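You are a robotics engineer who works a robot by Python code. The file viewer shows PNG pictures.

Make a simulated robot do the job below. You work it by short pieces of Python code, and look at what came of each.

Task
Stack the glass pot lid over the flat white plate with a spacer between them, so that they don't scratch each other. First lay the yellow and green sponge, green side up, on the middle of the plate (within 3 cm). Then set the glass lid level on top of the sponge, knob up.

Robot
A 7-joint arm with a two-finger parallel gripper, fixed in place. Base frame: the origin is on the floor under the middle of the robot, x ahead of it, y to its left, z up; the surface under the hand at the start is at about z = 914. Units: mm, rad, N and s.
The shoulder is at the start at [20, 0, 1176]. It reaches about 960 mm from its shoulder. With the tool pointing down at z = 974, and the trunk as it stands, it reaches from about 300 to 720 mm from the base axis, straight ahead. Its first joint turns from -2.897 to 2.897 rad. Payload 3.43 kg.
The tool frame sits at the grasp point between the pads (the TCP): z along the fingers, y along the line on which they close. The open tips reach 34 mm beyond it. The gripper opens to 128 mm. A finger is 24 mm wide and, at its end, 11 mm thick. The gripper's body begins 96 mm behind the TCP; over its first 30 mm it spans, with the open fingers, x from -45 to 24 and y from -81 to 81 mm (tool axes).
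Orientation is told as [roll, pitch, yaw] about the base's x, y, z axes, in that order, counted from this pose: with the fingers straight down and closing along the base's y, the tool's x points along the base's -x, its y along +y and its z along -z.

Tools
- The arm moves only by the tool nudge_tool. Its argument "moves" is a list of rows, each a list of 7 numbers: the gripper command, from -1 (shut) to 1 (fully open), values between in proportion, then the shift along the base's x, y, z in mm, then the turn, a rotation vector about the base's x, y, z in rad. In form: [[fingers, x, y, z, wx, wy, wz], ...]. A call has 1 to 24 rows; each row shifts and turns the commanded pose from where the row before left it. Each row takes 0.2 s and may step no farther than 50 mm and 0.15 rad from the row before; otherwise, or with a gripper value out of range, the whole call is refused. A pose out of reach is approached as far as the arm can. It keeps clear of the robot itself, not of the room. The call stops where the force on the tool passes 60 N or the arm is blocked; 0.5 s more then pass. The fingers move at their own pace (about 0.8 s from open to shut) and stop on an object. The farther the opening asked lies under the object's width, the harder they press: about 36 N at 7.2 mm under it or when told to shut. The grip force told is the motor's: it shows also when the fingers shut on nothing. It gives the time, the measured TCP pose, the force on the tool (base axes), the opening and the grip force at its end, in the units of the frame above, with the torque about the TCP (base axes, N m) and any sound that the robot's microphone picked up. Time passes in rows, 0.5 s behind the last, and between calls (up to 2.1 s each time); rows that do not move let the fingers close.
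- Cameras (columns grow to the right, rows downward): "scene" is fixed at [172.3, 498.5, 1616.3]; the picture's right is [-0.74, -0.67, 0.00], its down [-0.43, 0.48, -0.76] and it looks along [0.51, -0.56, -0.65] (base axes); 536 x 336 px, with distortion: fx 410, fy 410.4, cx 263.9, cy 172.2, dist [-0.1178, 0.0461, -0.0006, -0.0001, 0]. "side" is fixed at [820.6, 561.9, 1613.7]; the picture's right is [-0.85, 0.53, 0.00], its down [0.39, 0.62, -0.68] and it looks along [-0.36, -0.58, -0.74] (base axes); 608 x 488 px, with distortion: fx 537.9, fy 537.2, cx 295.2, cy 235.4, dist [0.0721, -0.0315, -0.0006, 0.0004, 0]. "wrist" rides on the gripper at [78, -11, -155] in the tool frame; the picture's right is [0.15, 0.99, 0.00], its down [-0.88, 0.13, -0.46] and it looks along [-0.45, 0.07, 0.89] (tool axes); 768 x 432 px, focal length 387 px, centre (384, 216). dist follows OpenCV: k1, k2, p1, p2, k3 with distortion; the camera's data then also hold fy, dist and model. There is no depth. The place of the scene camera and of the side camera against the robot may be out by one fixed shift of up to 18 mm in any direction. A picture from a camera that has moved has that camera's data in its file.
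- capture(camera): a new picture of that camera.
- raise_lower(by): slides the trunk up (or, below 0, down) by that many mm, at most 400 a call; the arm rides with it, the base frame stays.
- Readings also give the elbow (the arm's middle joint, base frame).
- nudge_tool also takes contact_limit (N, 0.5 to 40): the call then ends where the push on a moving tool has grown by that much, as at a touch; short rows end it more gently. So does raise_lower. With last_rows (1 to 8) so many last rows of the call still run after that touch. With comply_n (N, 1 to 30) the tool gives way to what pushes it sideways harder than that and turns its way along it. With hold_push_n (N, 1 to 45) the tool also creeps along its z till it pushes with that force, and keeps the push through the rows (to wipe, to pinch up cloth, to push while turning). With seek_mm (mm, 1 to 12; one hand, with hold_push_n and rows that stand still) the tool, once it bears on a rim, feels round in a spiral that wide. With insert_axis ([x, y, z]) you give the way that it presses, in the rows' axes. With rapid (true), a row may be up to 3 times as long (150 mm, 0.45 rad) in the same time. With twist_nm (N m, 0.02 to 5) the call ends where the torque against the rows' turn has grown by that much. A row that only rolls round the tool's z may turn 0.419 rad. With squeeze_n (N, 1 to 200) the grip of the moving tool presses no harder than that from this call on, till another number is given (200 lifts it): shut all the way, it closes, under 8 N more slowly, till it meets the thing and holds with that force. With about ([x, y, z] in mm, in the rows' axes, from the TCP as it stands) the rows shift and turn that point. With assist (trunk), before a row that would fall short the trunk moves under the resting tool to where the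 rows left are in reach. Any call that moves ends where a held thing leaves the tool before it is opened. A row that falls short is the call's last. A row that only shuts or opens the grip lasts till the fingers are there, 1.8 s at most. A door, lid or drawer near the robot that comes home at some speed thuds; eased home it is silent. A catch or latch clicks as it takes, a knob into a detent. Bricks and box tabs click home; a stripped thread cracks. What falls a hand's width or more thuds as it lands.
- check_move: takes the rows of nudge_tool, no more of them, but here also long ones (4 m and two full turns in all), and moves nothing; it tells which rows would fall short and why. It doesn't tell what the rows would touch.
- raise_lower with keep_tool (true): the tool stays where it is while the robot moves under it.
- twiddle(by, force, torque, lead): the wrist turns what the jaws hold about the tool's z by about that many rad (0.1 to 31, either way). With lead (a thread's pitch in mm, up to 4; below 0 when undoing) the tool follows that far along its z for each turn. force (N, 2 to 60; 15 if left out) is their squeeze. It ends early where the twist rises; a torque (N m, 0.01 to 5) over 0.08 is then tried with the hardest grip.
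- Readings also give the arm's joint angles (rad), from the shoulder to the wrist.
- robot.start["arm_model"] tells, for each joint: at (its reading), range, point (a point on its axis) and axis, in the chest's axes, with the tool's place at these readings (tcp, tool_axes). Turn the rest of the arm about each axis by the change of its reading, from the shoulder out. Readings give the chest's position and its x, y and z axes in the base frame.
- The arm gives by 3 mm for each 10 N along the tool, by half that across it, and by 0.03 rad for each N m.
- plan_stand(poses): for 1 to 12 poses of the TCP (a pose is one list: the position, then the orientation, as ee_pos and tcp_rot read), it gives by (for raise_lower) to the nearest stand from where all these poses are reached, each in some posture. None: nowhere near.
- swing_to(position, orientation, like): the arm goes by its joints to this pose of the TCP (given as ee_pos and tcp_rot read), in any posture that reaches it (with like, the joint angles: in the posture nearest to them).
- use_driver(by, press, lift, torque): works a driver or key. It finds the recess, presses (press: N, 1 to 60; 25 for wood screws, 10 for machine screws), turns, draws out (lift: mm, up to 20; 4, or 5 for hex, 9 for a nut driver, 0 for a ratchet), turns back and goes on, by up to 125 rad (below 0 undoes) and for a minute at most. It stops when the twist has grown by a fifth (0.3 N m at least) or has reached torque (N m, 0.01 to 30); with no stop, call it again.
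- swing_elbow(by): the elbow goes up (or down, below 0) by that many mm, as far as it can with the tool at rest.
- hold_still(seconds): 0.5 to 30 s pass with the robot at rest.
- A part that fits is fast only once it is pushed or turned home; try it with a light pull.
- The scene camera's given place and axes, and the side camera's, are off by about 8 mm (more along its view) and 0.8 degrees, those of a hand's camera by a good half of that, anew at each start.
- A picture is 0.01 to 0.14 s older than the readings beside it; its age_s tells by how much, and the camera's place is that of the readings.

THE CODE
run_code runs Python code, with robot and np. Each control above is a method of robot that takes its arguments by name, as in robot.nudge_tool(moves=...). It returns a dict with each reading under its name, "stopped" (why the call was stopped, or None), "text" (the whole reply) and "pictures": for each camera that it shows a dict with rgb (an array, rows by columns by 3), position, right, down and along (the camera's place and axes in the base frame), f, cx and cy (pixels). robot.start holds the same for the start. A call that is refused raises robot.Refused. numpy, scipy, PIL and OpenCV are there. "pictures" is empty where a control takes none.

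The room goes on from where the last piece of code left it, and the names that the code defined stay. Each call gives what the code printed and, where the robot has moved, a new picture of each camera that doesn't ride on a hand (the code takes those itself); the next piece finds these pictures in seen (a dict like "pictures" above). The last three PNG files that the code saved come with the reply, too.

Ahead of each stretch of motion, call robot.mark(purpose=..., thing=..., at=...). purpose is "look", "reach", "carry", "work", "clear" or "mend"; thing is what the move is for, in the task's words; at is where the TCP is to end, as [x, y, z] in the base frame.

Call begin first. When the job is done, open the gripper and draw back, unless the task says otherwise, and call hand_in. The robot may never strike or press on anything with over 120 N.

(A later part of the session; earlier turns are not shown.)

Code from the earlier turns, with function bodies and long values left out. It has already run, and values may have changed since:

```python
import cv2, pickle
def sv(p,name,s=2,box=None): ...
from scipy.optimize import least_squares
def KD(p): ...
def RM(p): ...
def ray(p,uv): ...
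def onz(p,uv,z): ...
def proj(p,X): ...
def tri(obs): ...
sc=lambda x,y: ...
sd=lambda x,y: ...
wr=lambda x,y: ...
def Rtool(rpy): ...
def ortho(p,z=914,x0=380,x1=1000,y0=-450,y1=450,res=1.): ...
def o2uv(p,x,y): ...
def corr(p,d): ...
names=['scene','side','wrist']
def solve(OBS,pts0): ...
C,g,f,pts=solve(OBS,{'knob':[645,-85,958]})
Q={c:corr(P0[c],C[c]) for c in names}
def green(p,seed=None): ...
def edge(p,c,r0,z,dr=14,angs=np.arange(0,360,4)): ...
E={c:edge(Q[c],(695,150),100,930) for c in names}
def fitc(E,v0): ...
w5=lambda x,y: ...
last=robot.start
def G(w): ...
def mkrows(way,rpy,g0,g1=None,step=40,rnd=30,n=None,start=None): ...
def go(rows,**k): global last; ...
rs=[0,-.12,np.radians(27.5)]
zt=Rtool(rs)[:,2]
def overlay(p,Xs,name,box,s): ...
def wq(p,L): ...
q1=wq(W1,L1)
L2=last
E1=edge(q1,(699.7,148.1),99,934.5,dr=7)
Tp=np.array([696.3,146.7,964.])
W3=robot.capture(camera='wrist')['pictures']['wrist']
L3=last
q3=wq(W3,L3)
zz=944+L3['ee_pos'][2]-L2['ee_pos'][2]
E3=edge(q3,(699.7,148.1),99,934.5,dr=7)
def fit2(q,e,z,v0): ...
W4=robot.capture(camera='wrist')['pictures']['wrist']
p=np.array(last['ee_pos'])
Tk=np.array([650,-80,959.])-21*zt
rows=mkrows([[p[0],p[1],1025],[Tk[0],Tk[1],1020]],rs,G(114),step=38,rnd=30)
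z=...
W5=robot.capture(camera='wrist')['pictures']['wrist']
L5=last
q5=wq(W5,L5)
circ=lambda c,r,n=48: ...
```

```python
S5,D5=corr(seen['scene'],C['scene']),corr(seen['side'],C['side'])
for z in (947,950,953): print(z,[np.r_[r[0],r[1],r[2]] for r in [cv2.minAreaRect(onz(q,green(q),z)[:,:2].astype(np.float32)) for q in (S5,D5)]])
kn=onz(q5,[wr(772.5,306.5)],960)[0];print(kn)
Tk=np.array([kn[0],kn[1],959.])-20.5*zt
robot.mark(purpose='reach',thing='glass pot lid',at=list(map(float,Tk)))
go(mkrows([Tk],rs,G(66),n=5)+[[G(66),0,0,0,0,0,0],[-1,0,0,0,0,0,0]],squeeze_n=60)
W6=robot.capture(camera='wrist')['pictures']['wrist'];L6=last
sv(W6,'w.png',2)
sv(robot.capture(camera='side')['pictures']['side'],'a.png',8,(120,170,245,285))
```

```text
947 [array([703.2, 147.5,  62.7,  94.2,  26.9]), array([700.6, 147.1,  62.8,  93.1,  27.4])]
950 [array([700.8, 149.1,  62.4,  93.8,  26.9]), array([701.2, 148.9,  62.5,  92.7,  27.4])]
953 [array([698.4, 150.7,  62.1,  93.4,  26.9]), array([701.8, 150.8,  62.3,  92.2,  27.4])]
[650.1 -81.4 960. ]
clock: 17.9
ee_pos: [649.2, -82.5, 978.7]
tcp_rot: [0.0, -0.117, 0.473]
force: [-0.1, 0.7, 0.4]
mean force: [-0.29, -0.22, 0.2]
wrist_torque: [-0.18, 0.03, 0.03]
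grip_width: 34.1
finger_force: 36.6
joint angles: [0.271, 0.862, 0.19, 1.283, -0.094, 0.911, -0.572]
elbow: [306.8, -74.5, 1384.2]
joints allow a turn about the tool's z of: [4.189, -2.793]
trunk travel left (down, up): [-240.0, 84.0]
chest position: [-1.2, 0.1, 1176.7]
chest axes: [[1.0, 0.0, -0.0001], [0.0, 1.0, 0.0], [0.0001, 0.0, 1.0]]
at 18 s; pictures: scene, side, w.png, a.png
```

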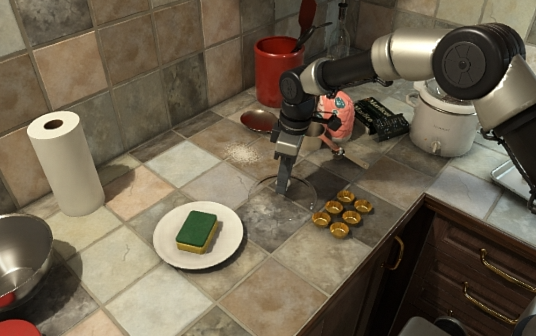

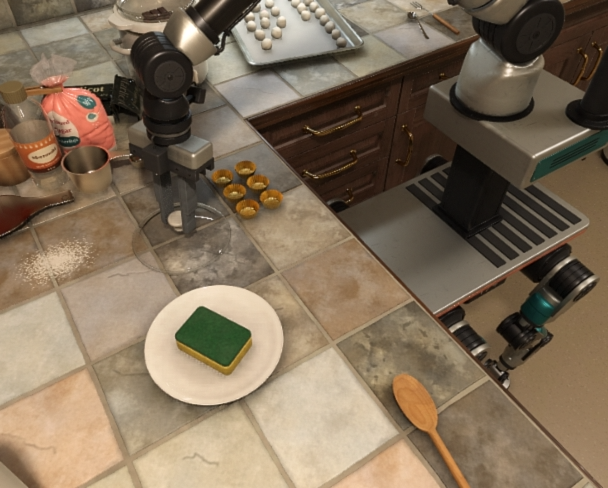

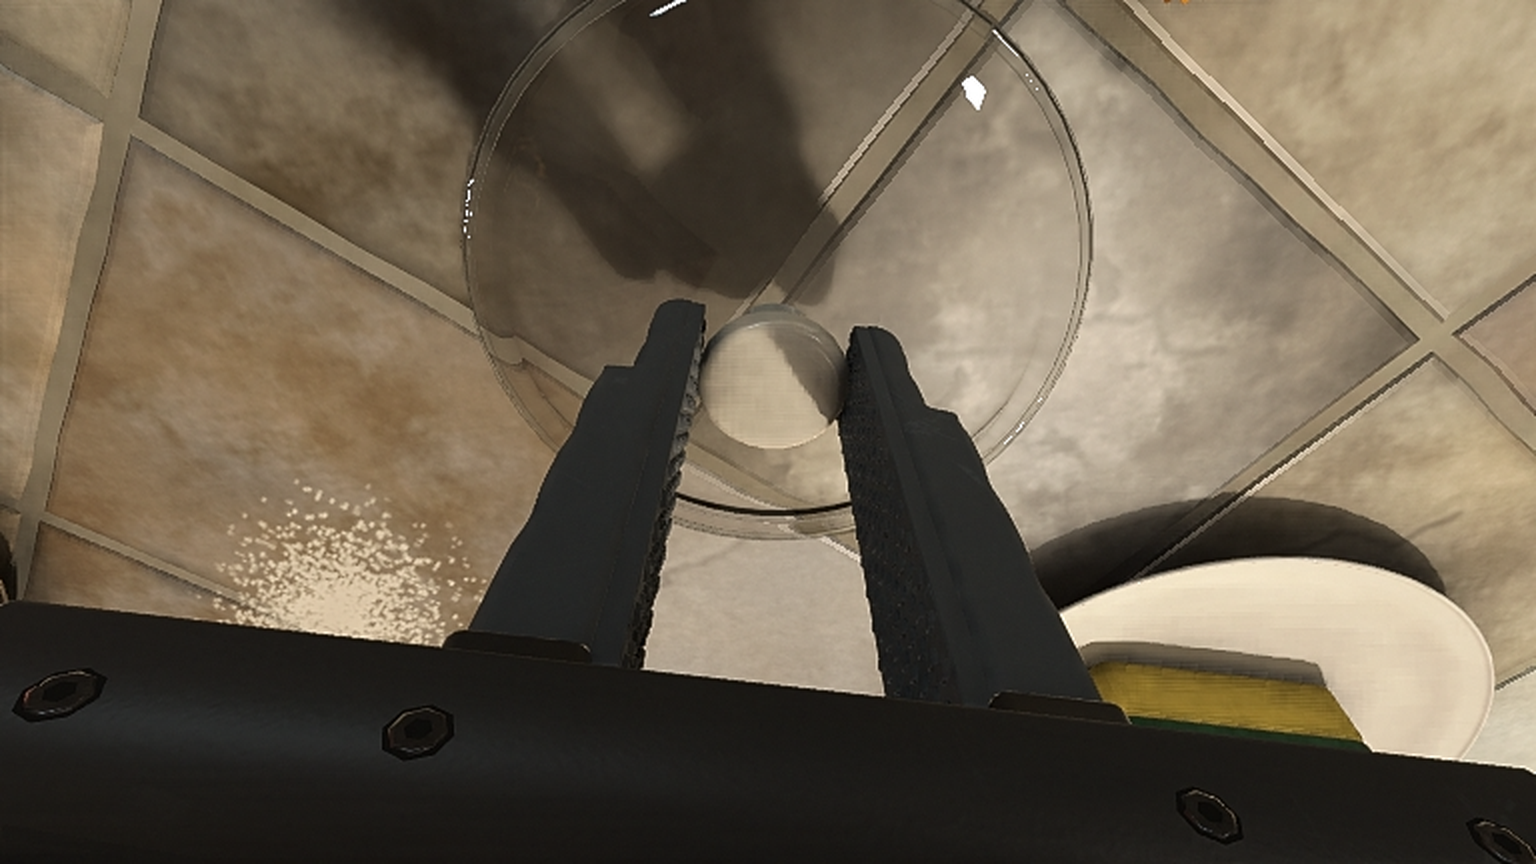

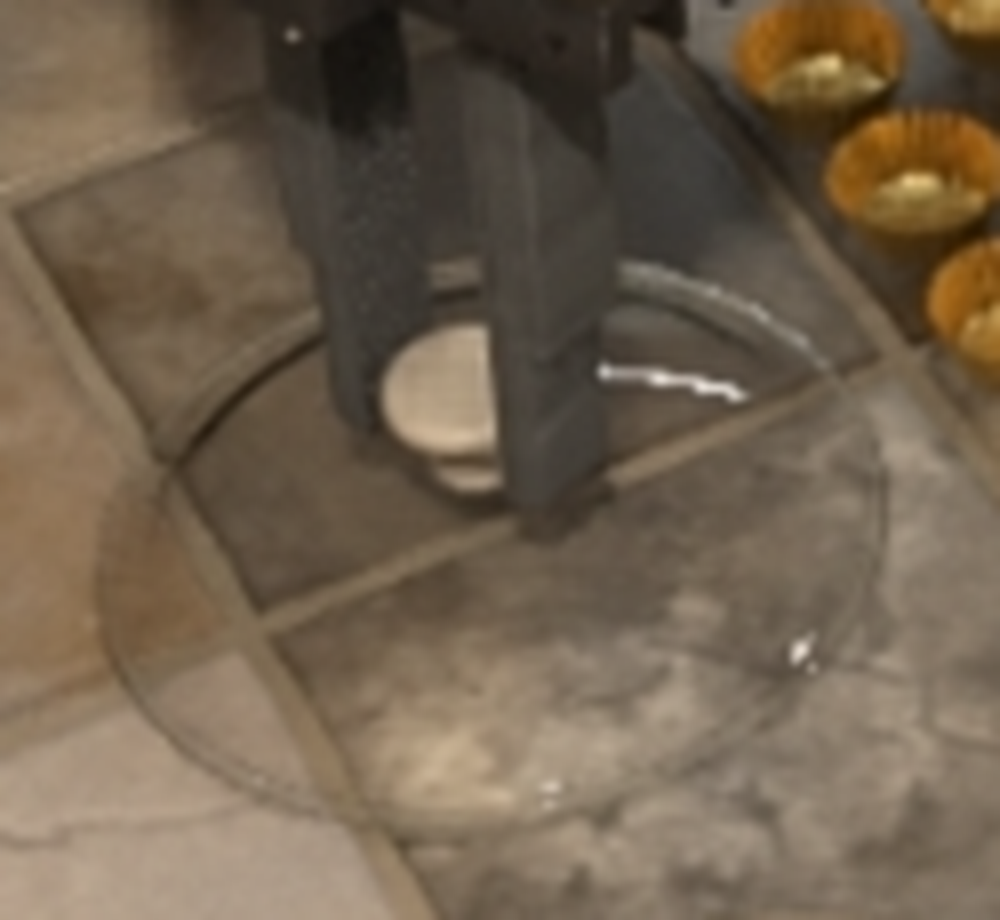

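```python
p=np.array(last['ee_pos']);Tl=np.array([699.6,147.8,1002.])
robot.mark(purpose='carry',thing='glass pot lid',at=list(map(float,Tl)))
rows=mkrows([[p[0],p[1],1044],[Tl[0],Tl[1],1044],[Tl[0],Tl[1],1024]],last['tcp_rot'],-1,step=28,rnd=28)
print(len(rows),robot.check_move(moves=rows)['text'])
go(rows+[[-1,0,0,0,0,0,0]]*2)
W7=robot.capture(camera='wrist')['pictures']['wrist'];L7=last
sv(W7,'w.png',2)
sv(robot.capture(camera='side')['pictures']['side'],'a.png',6,(125,250,295,415))
sv(robot.capture(camera='scene')['pictures']['scene'],'b.png',8,(140,175,255,280))
```

```text
17 every row is in reach
clock: 21.8
ee_pos: [698.4, 146.1, 1025.5]
tcp_rot: [-0.002, -0.119, 0.473]
force: [0.0, -0.9, -1.9]
mean force: [-0.04, -0.07, -3.28]
wrist_torque: [-0.02, 0.02, 0.01]
grip_width: 34.1
finger_force: 36.2
joint angles: [-0.131, 0.993, 0.171, 0.883, -0.127, 1.159, -0.213]
elbow: [336.7, 48.7, 1342.7]
joints allow a turn about the tool's z of: [3.491, -2.967]
trunk travel left (down, up): [-240.0, 84.0]
chest position: [-1.0, 0.1, 1176.7]
chest axes: [[1.0, 0.0, -0.0002], [0.0, 1.0, 0.0], [0.0002, 0.0, 1.0]]
at 22 s; pictures: scene, side, w.png, a.png, b.png
```

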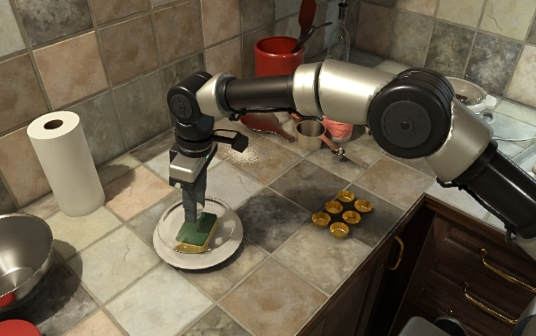

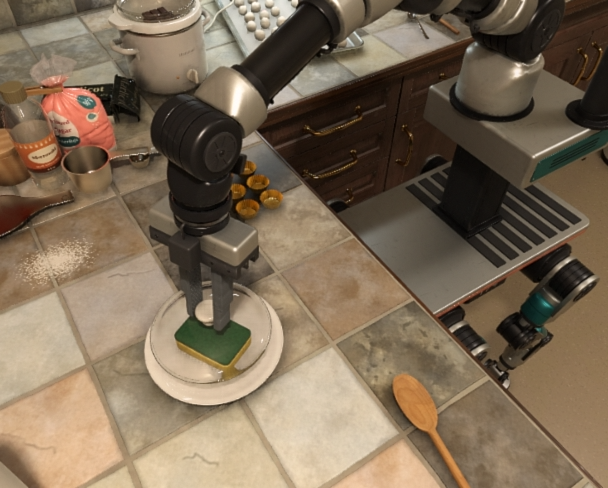

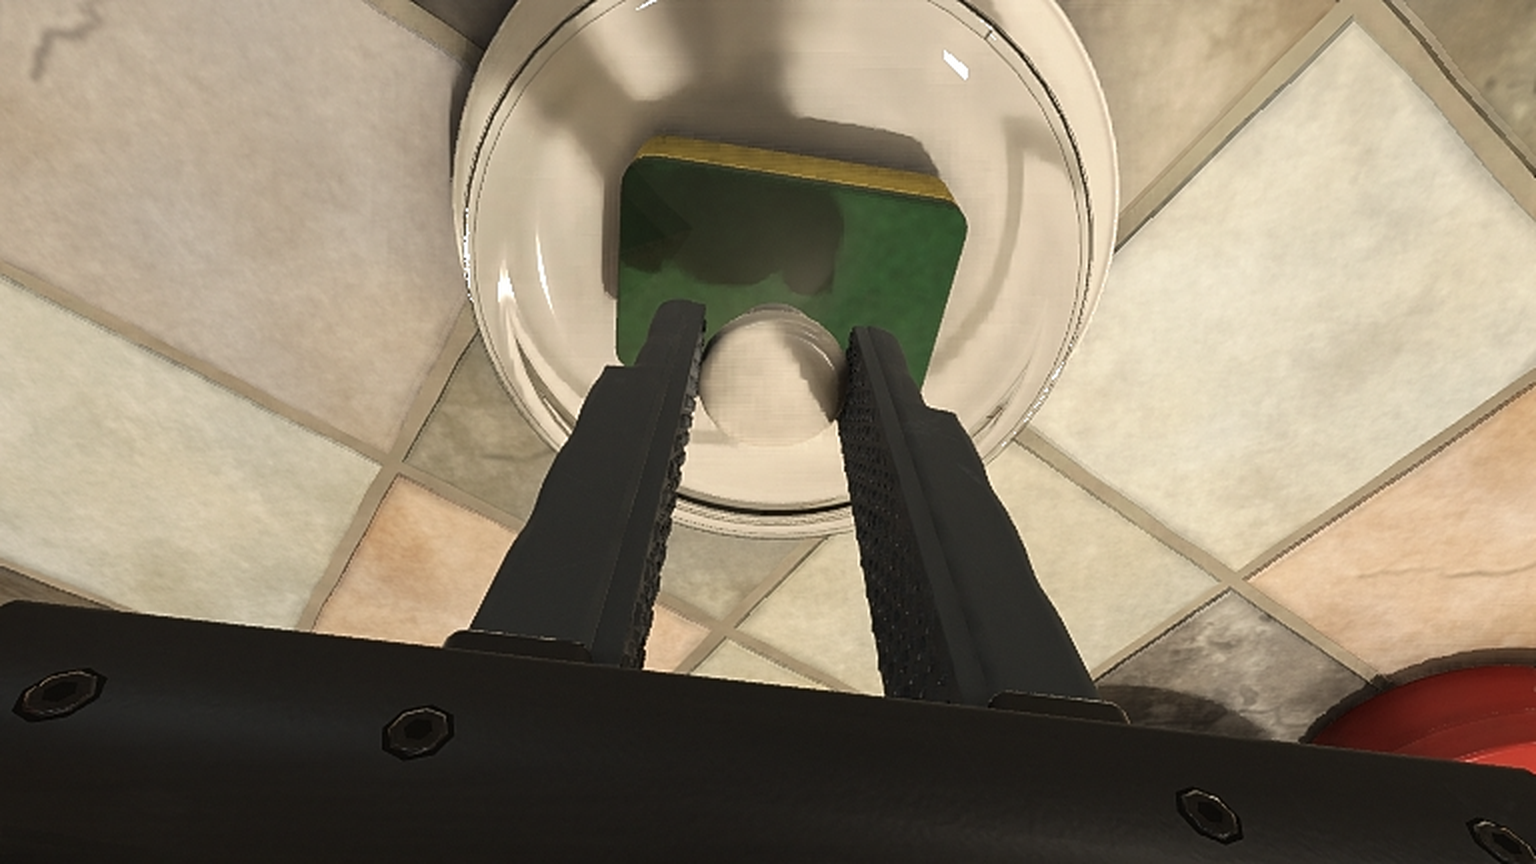

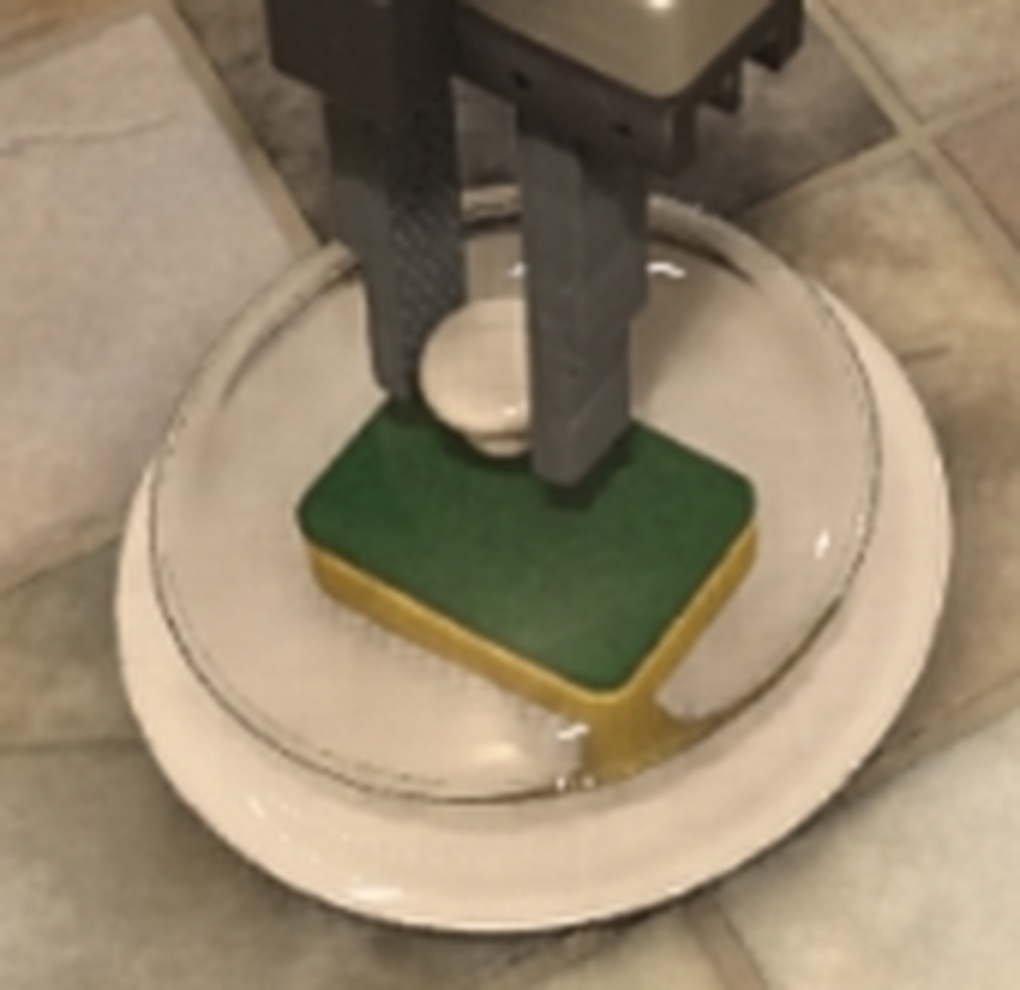

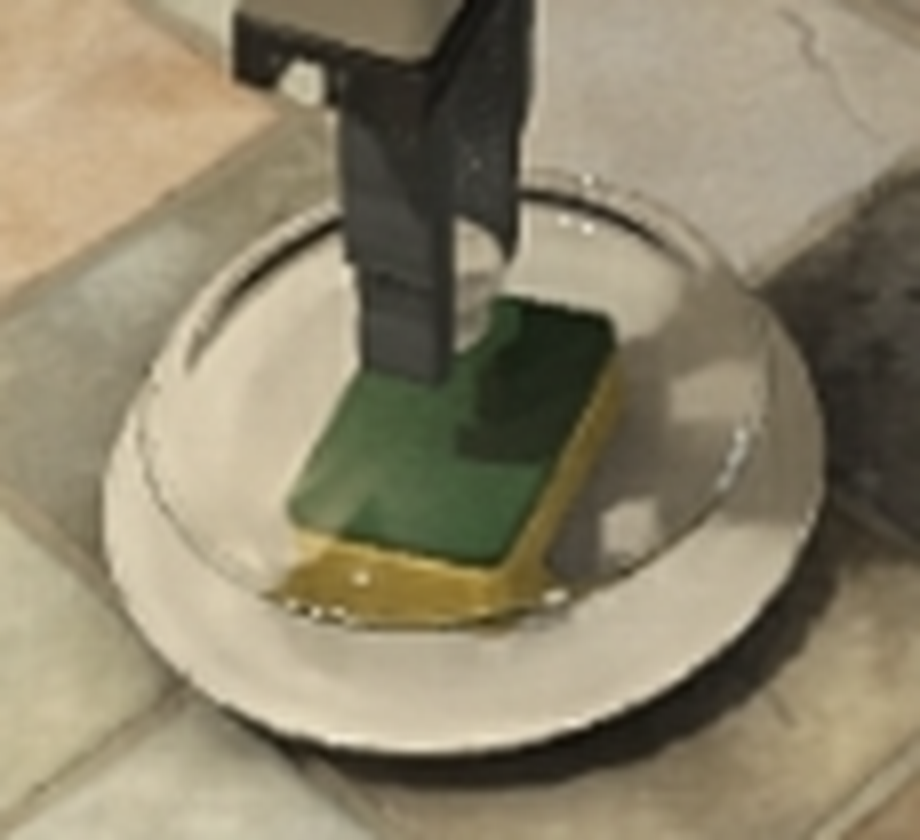

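```python
sa=lambda x,y:np.array([125+(x+.5)/6-.5,250+(y+.5)/6-.5])
sb=lambda x,y:np.array([140+(x+.5)/8-.5,175+(y+.5)/8-.5])
La=np.array([sa(*a) for a in [(153,520),(170,625),(230,712),(330,775),(480,802),(620,784),(730,728),(820,635),(870,530),(882,450),(860,345),(820,290),(690,205),(500,186),(300,270),(200,380)]])
Lb=np.array([sb(*a) for a in [(138,430),(160,505),(230,577),(330,620),(440,631),(560,610),(680,545),(750,460),(775,370),(750,280),(680,215),(590,178),(300,210),(200,290)]])
print('lid',fitc([(Q['side'],La),(Q['scene'],Lb)],[700,148,963,85]))
q7=wq(W7,L7)
Lc=np.array([wr(*a) for a in [(462,240),(475,135),(520,62),(585,0),(1000,25),(1060,110),(1093,220),(1078,325),(1030,420),(780,539),(700,533),(540,440),(485,350)]])
print('lid wrist',fit2(q7,Lc,963,[700,148,85]))
Pc=np.array([wr(*a) for a in [(452,180),(465,100),(490,42),(517,0),(1062,0),(1095,60),(1118,150),(1116,240)]])
print('plate wrist',fit2(q7,Pc,934.5,[700,148,99]))
print('sponge edges',(onz(q7,[wr(620,200),wr(616,340),wr(965,240),wr(925,375),wr(700,164),wr(900,193)],950)[:,:2]-[700,148])@np.array([[.889,-.458],[.458,.889]]))
```

```text
lid (array([700. , 145.6, 962.5,  85.1]), np.float64(0.5007059653707557))
lid wrist [701.  146.7  85. ]
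plate wrist [699.  148.5  99. ]
sponge edges [[-18.5 -46.7]
 [ 24.3 -46.4]
 [-21.5  48.7]
 [ 22.   48.6]
 [-31.2 -26.1]
 [-31.5  27.9]]
at 22 s; pictures: none, as the robot has not moved
```

```python
robot.mark(purpose='carry',thing='glass pot lid',at=[698.2,148.9,1000.])
rows=[[-1,-.1,1.4,-5,0,0,0],[-1,-.1,1.4,-5,0,0,0]]+[[-1,0,0,-d,0,0,0] for d in (4,3,2,2,2,2,2,2,2)]
go(rows,contact_limit=2.8)
W8=robot.capture(camera='wrist')['pictures']['wrist'];L8=last
sv(W8,'w.png',2)
sv(robot.capture(camera='side')['pictures']['side'],'a.png',6,(125,250,295,415))
sv(robot.capture(camera='scene')['pictures']['scene'],'b.png',8,(140,175,255,280))
```

```text
clock: 23.7
ee_pos: [698.2, 150.8, 1010.0]
tcp_rot: [-0.001, -0.119, 0.473]
force: [-0.1, 0.9, -0.5]
wrist_torque: [0.02, -0.02, 0.03]
grip_width: 34.1
finger_force: 36.2
joint angles: [-0.134, 1.009, 0.169, 0.902, -0.127, 1.124, -0.208]
elbow: [340.9, 51.4, 1336.4]
joints allow a turn about the tool's z of: [3.491, -2.967]
trunk travel left (down, up): [-240.0, 84.0]
chest position: [-1.1, 0.1, 1176.6]
chest axes: [[1.0, 0.0, -0.0001], [0.0, 1.0, 0.0], [0.0001, 0.0, 1.0]]
stopped in row 7: the force on the tool changed by as much as was asked; the commanded pose now lies on the row's line, as far along as the tool got
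at 24 s; pictures: scene, side, w.png, a.png, b.png
```

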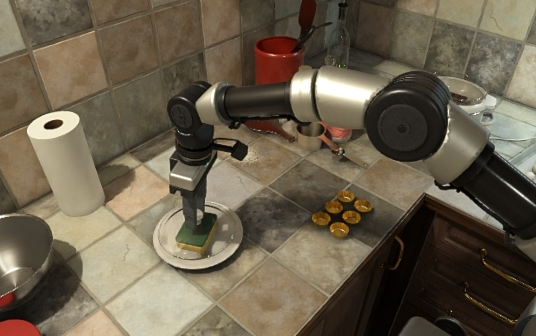

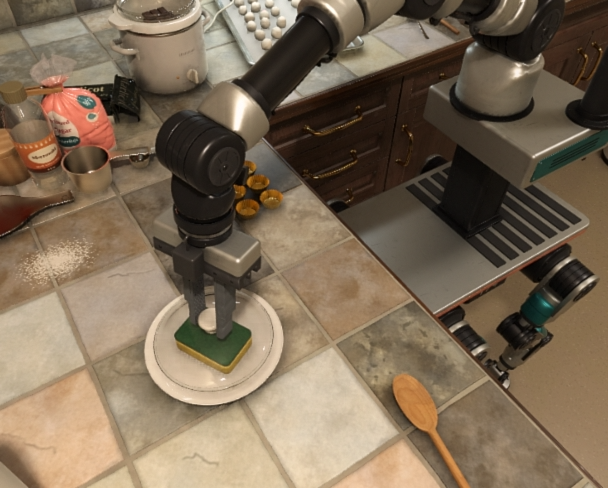

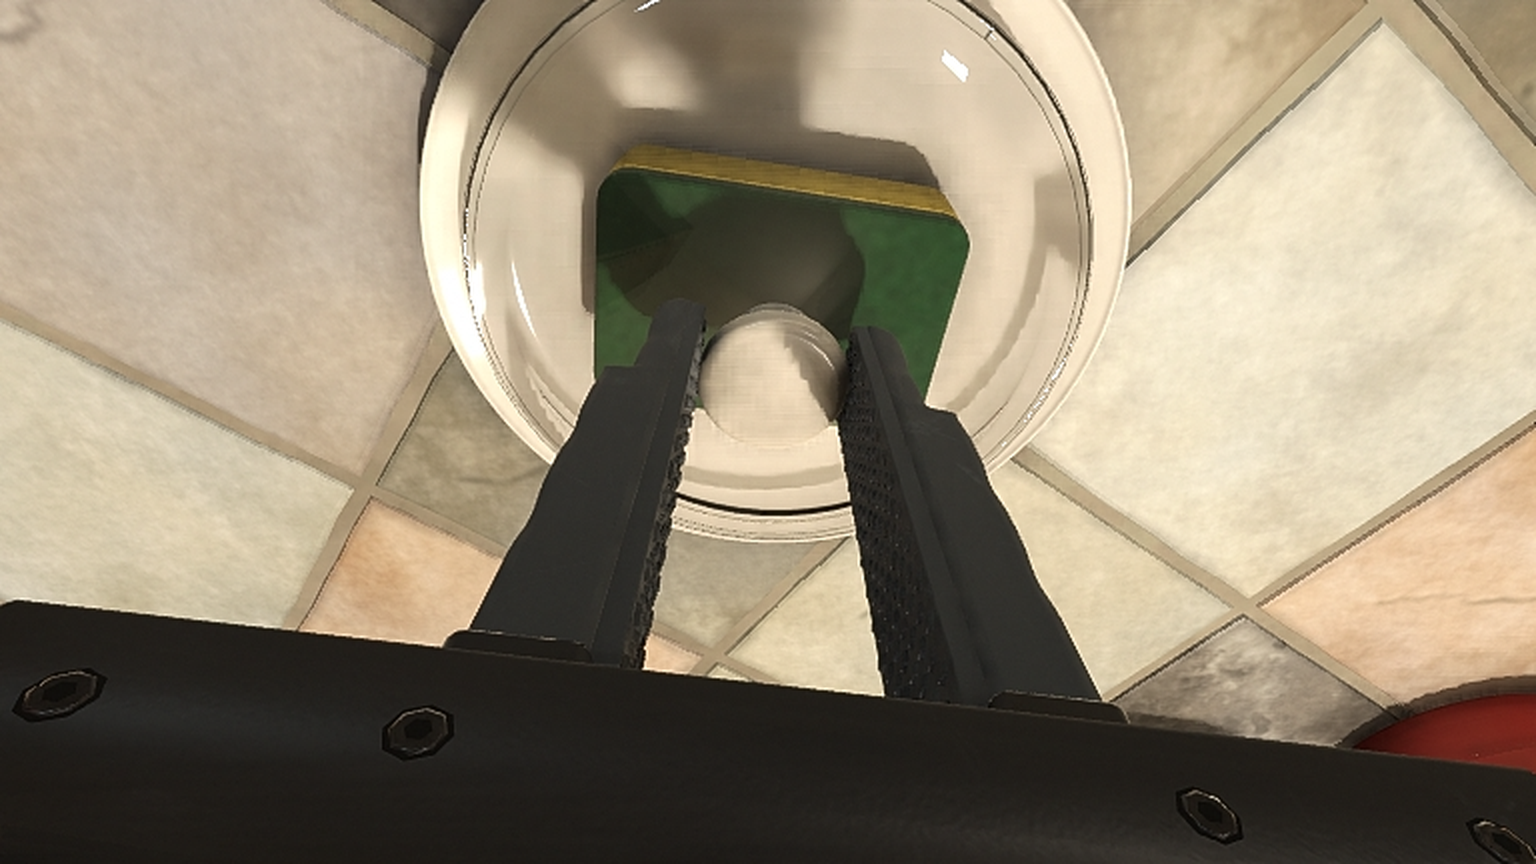

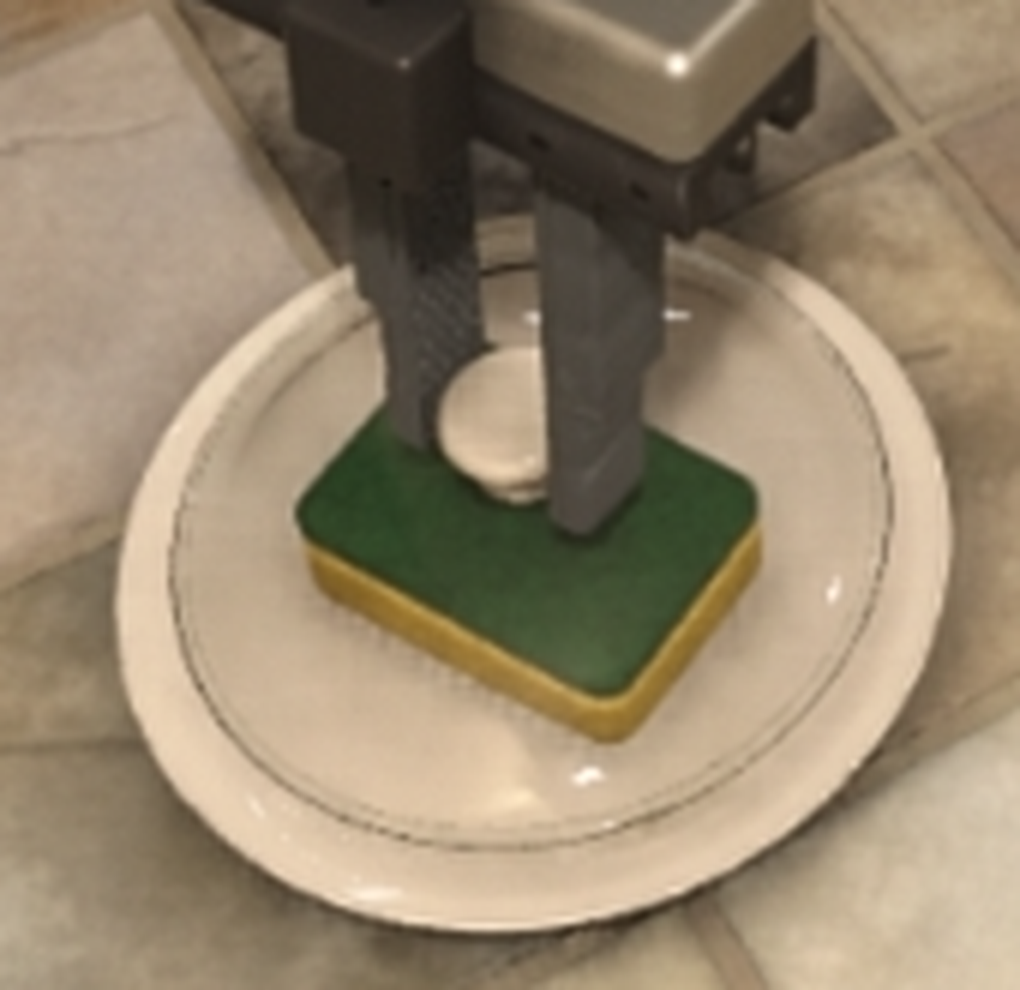

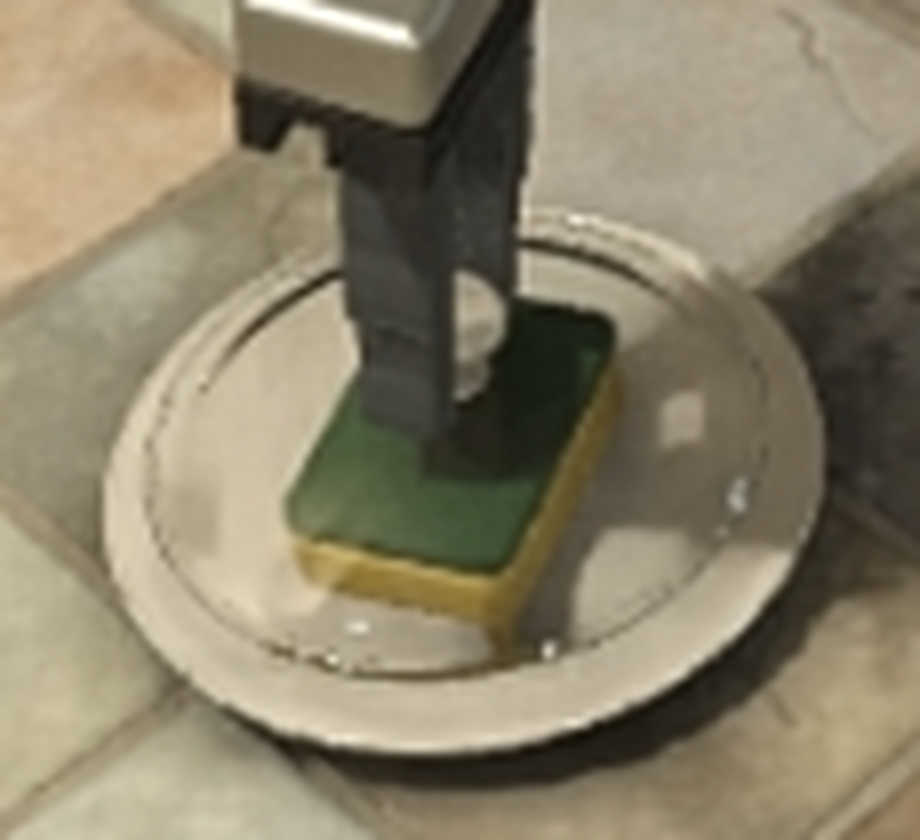

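```python
p=np.array(last['ee_pos']);Te=np.array([660,135,1125.])
robot.mark(purpose='clear',thing='glass pot lid',at=list(map(float,Te)))
rows=[[G(80),0,0,0,0,0,0]]+mkrows([[p[0],p[1],1050],Te],last['tcp_rot'],G(80),1,step=30,rnd=20)
go(rows)
W9=robot.capture(camera='wrist')['pictures']['wrist'];L9=last
sv(W9,'w.png',2)
sv(robot.capture(camera='side')['pictures']['side'],'a.png',6,(125,250,295,415))
sv(robot.capture(camera='scene')['pictures']['scene'],'b.png',8,(140,175,255,280))
```

```text
clock: 26.0
ee_pos: [657.8, 134.7, 1123.6]
tcp_rot: [-0.003, -0.119, 0.473]
force: [0.2, -0.8, 0.7]
wrist_torque: [0.01, 0.0, -0.01]
grip_width: 127.9
finger_force: 0.0
joint angles: [-0.105, 0.766, 0.182, 1.026, -0.105, 1.241, -0.216]
elbow: [290.8, 31.6, 1412.1]
joints allow a turn about the tool's z of: [3.491, -2.967]
trunk travel left (down, up): [-240.0, 84.0]
chest position: [-1.1, 0.1, 1176.7]
chest axes: [[1.0, 0.0, -0.0001], [0.0, 1.0, 0.0], [0.0001, 0.0, 1.0]]
at 26 s; pictures: scene, side, w.png, a.png, b.png
```

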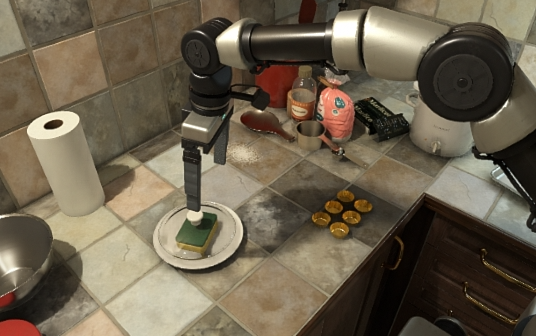

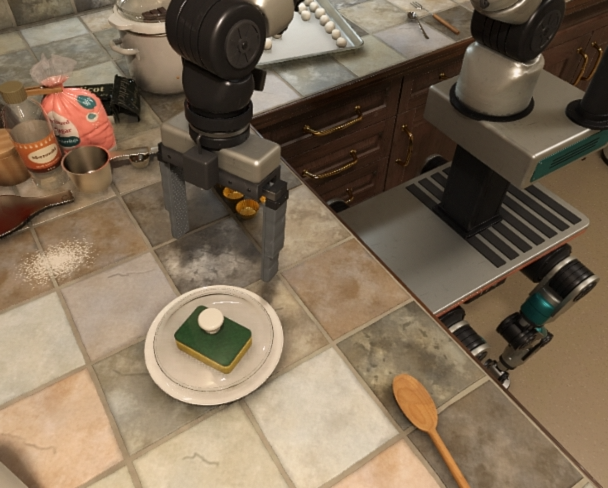

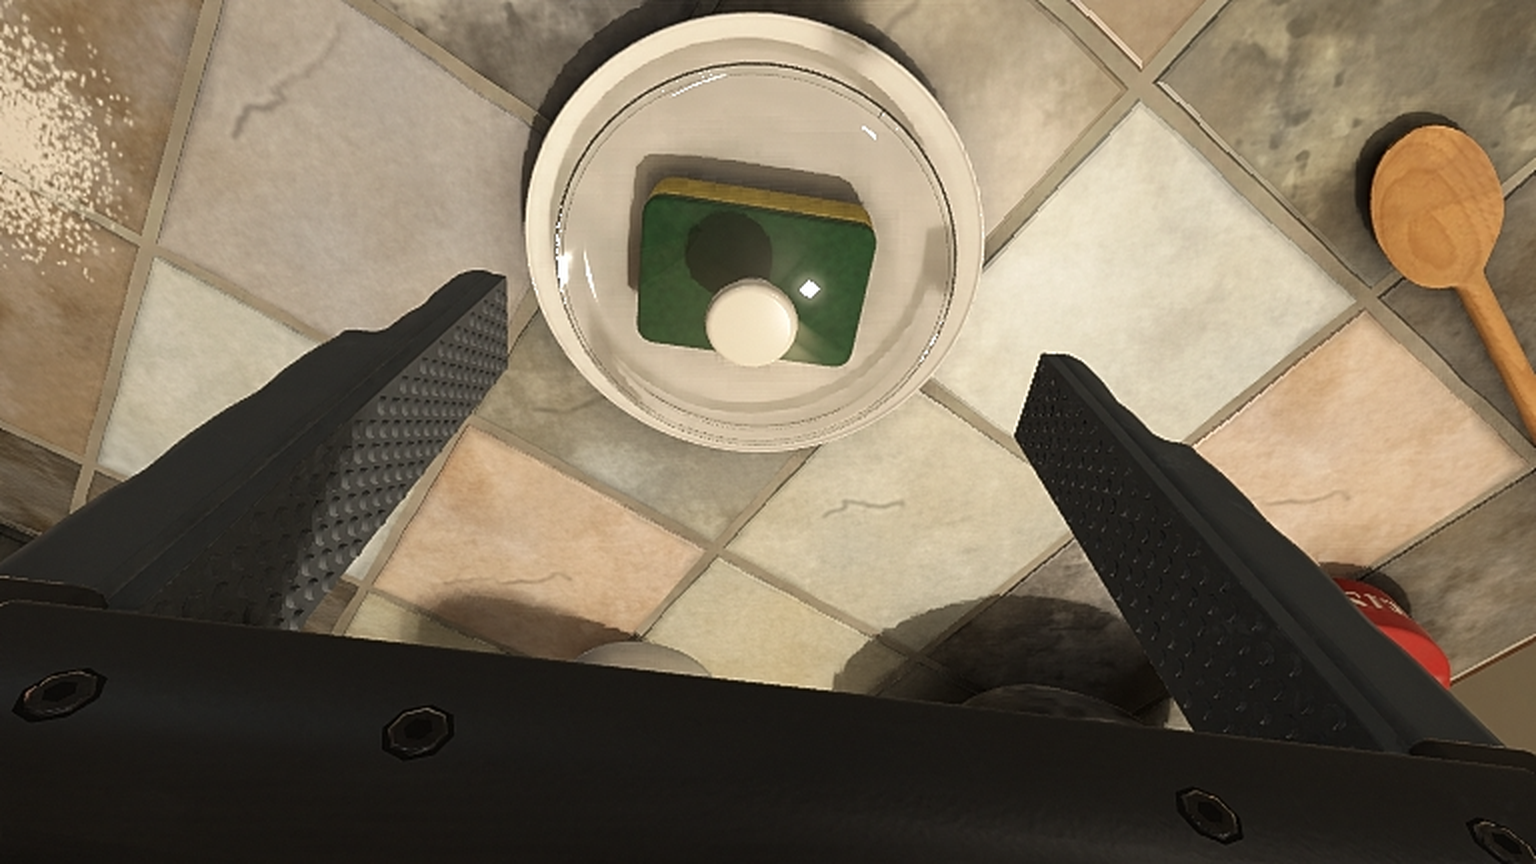

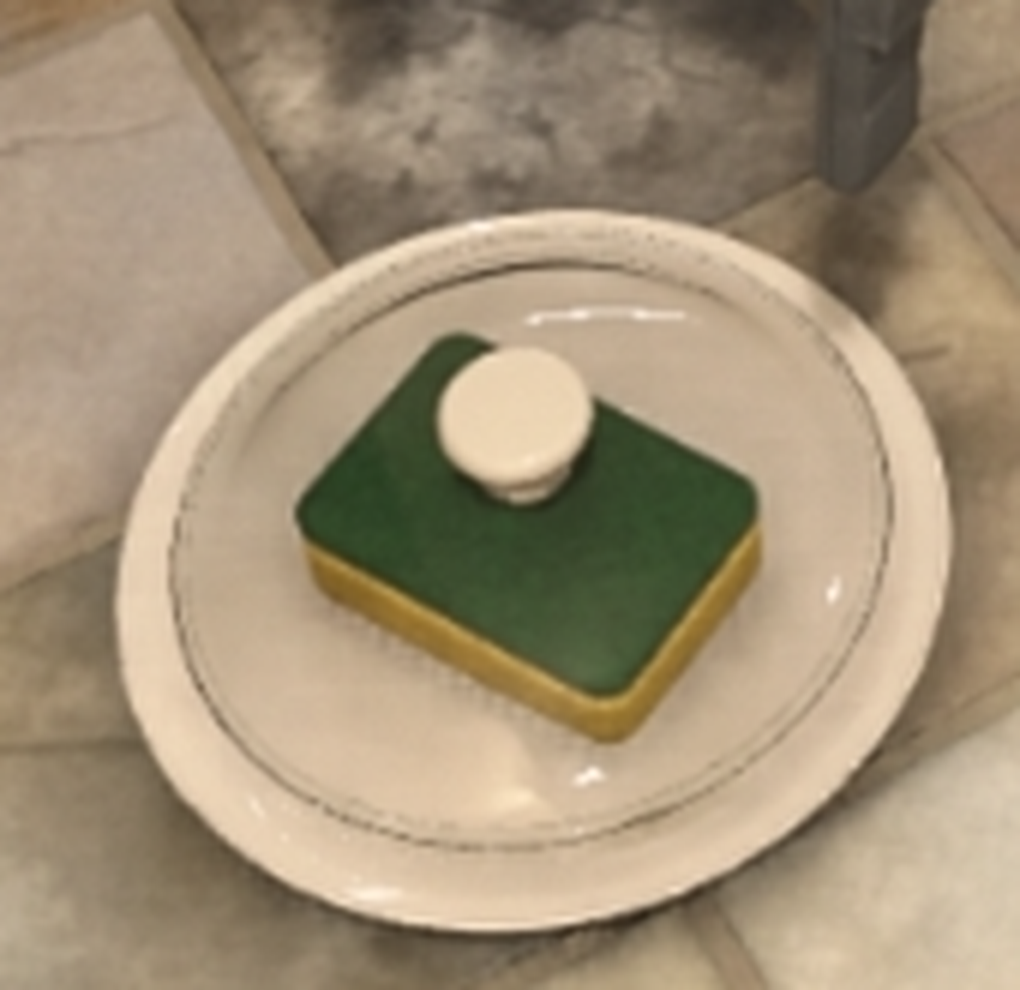

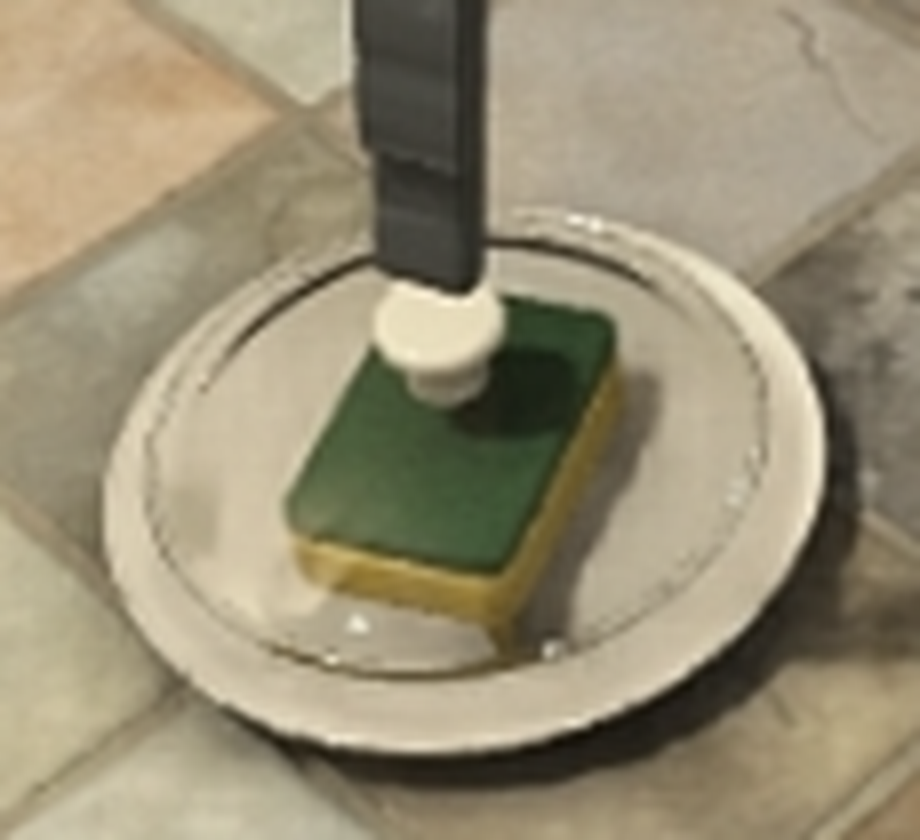

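```python
q9=wq(W9,L9)
La=np.array([sa(*a) for a in [(171,565),(190,675),(250,760),(340,818),(490,850),(620,832),(740,775),(830,690),(880,585),(891,500),(865,395),(810,320),(700,252),(560,231),(380,275)]])
Lb=np.array([sb(*a) for a in [(147,475),(175,565),(250,635),(420,678),(560,657),(680,590),(750,500),(767,420),(745,335),(180,375)]])
Lc=np.array([wr(*a) for a in [(556,250),(575,170),(640,98),(750,62),(860,92),(925,160),(956,255),(930,355),(860,420),(760,446),(650,413),(580,340)]])
def res(v):
    n=np.array([v[4],v[5],1.]);n/=np.linalg.norm(n);o=[]
    for p,e in((Q['side'],La),(Q['scene'],Lb),(q9,Lc)):
        d=ray(p,e);X=p['position']+d*(((v[:3]-p['position'])@n)/(d@n))[:,None];o+=list(np.linalg.norm(X-v[:3],axis=1)-v[3])
    return o
v=least_squares(res,[700,149,947,85,0,0],loss='soft_l1').x;print('lid rim',v[:4],'tilt deg',np.degrees(np.hypot(*v[4:])))
print('knob',tri([(Q['side'],sa(516,412)),(Q['scene'],sb(439,320)),(q9,wr(751,324))]))
print('plate',fit2(q9,edge(q9,(699.7,148.1),99,934.5,dr=7),934.5,[700,148,99]))
print('sponge',cv2.minAreaRect(onz(q9,green(q9),949)[:,:2].astype(np.float32)))
```

```text
lid rim [699.5 150.2 946.4  84.8] tilt deg 1.0030169108200697
knob (array([699. , 149.9, 990.3]), [array([ 0.5, -0.2]), array([-0.3,  0.2]), array([-1.2,  0.2])])
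plate [698.8 149.4  99.2]
sponge ((700.259521484375, 150.57888793945312), (64.79795837402344, 95.09294128417969), 27.38473892211914)
at 26 s; pictures: none, as the robot has not moved
```

Request:
hand_in()

```text
Handed in.
```

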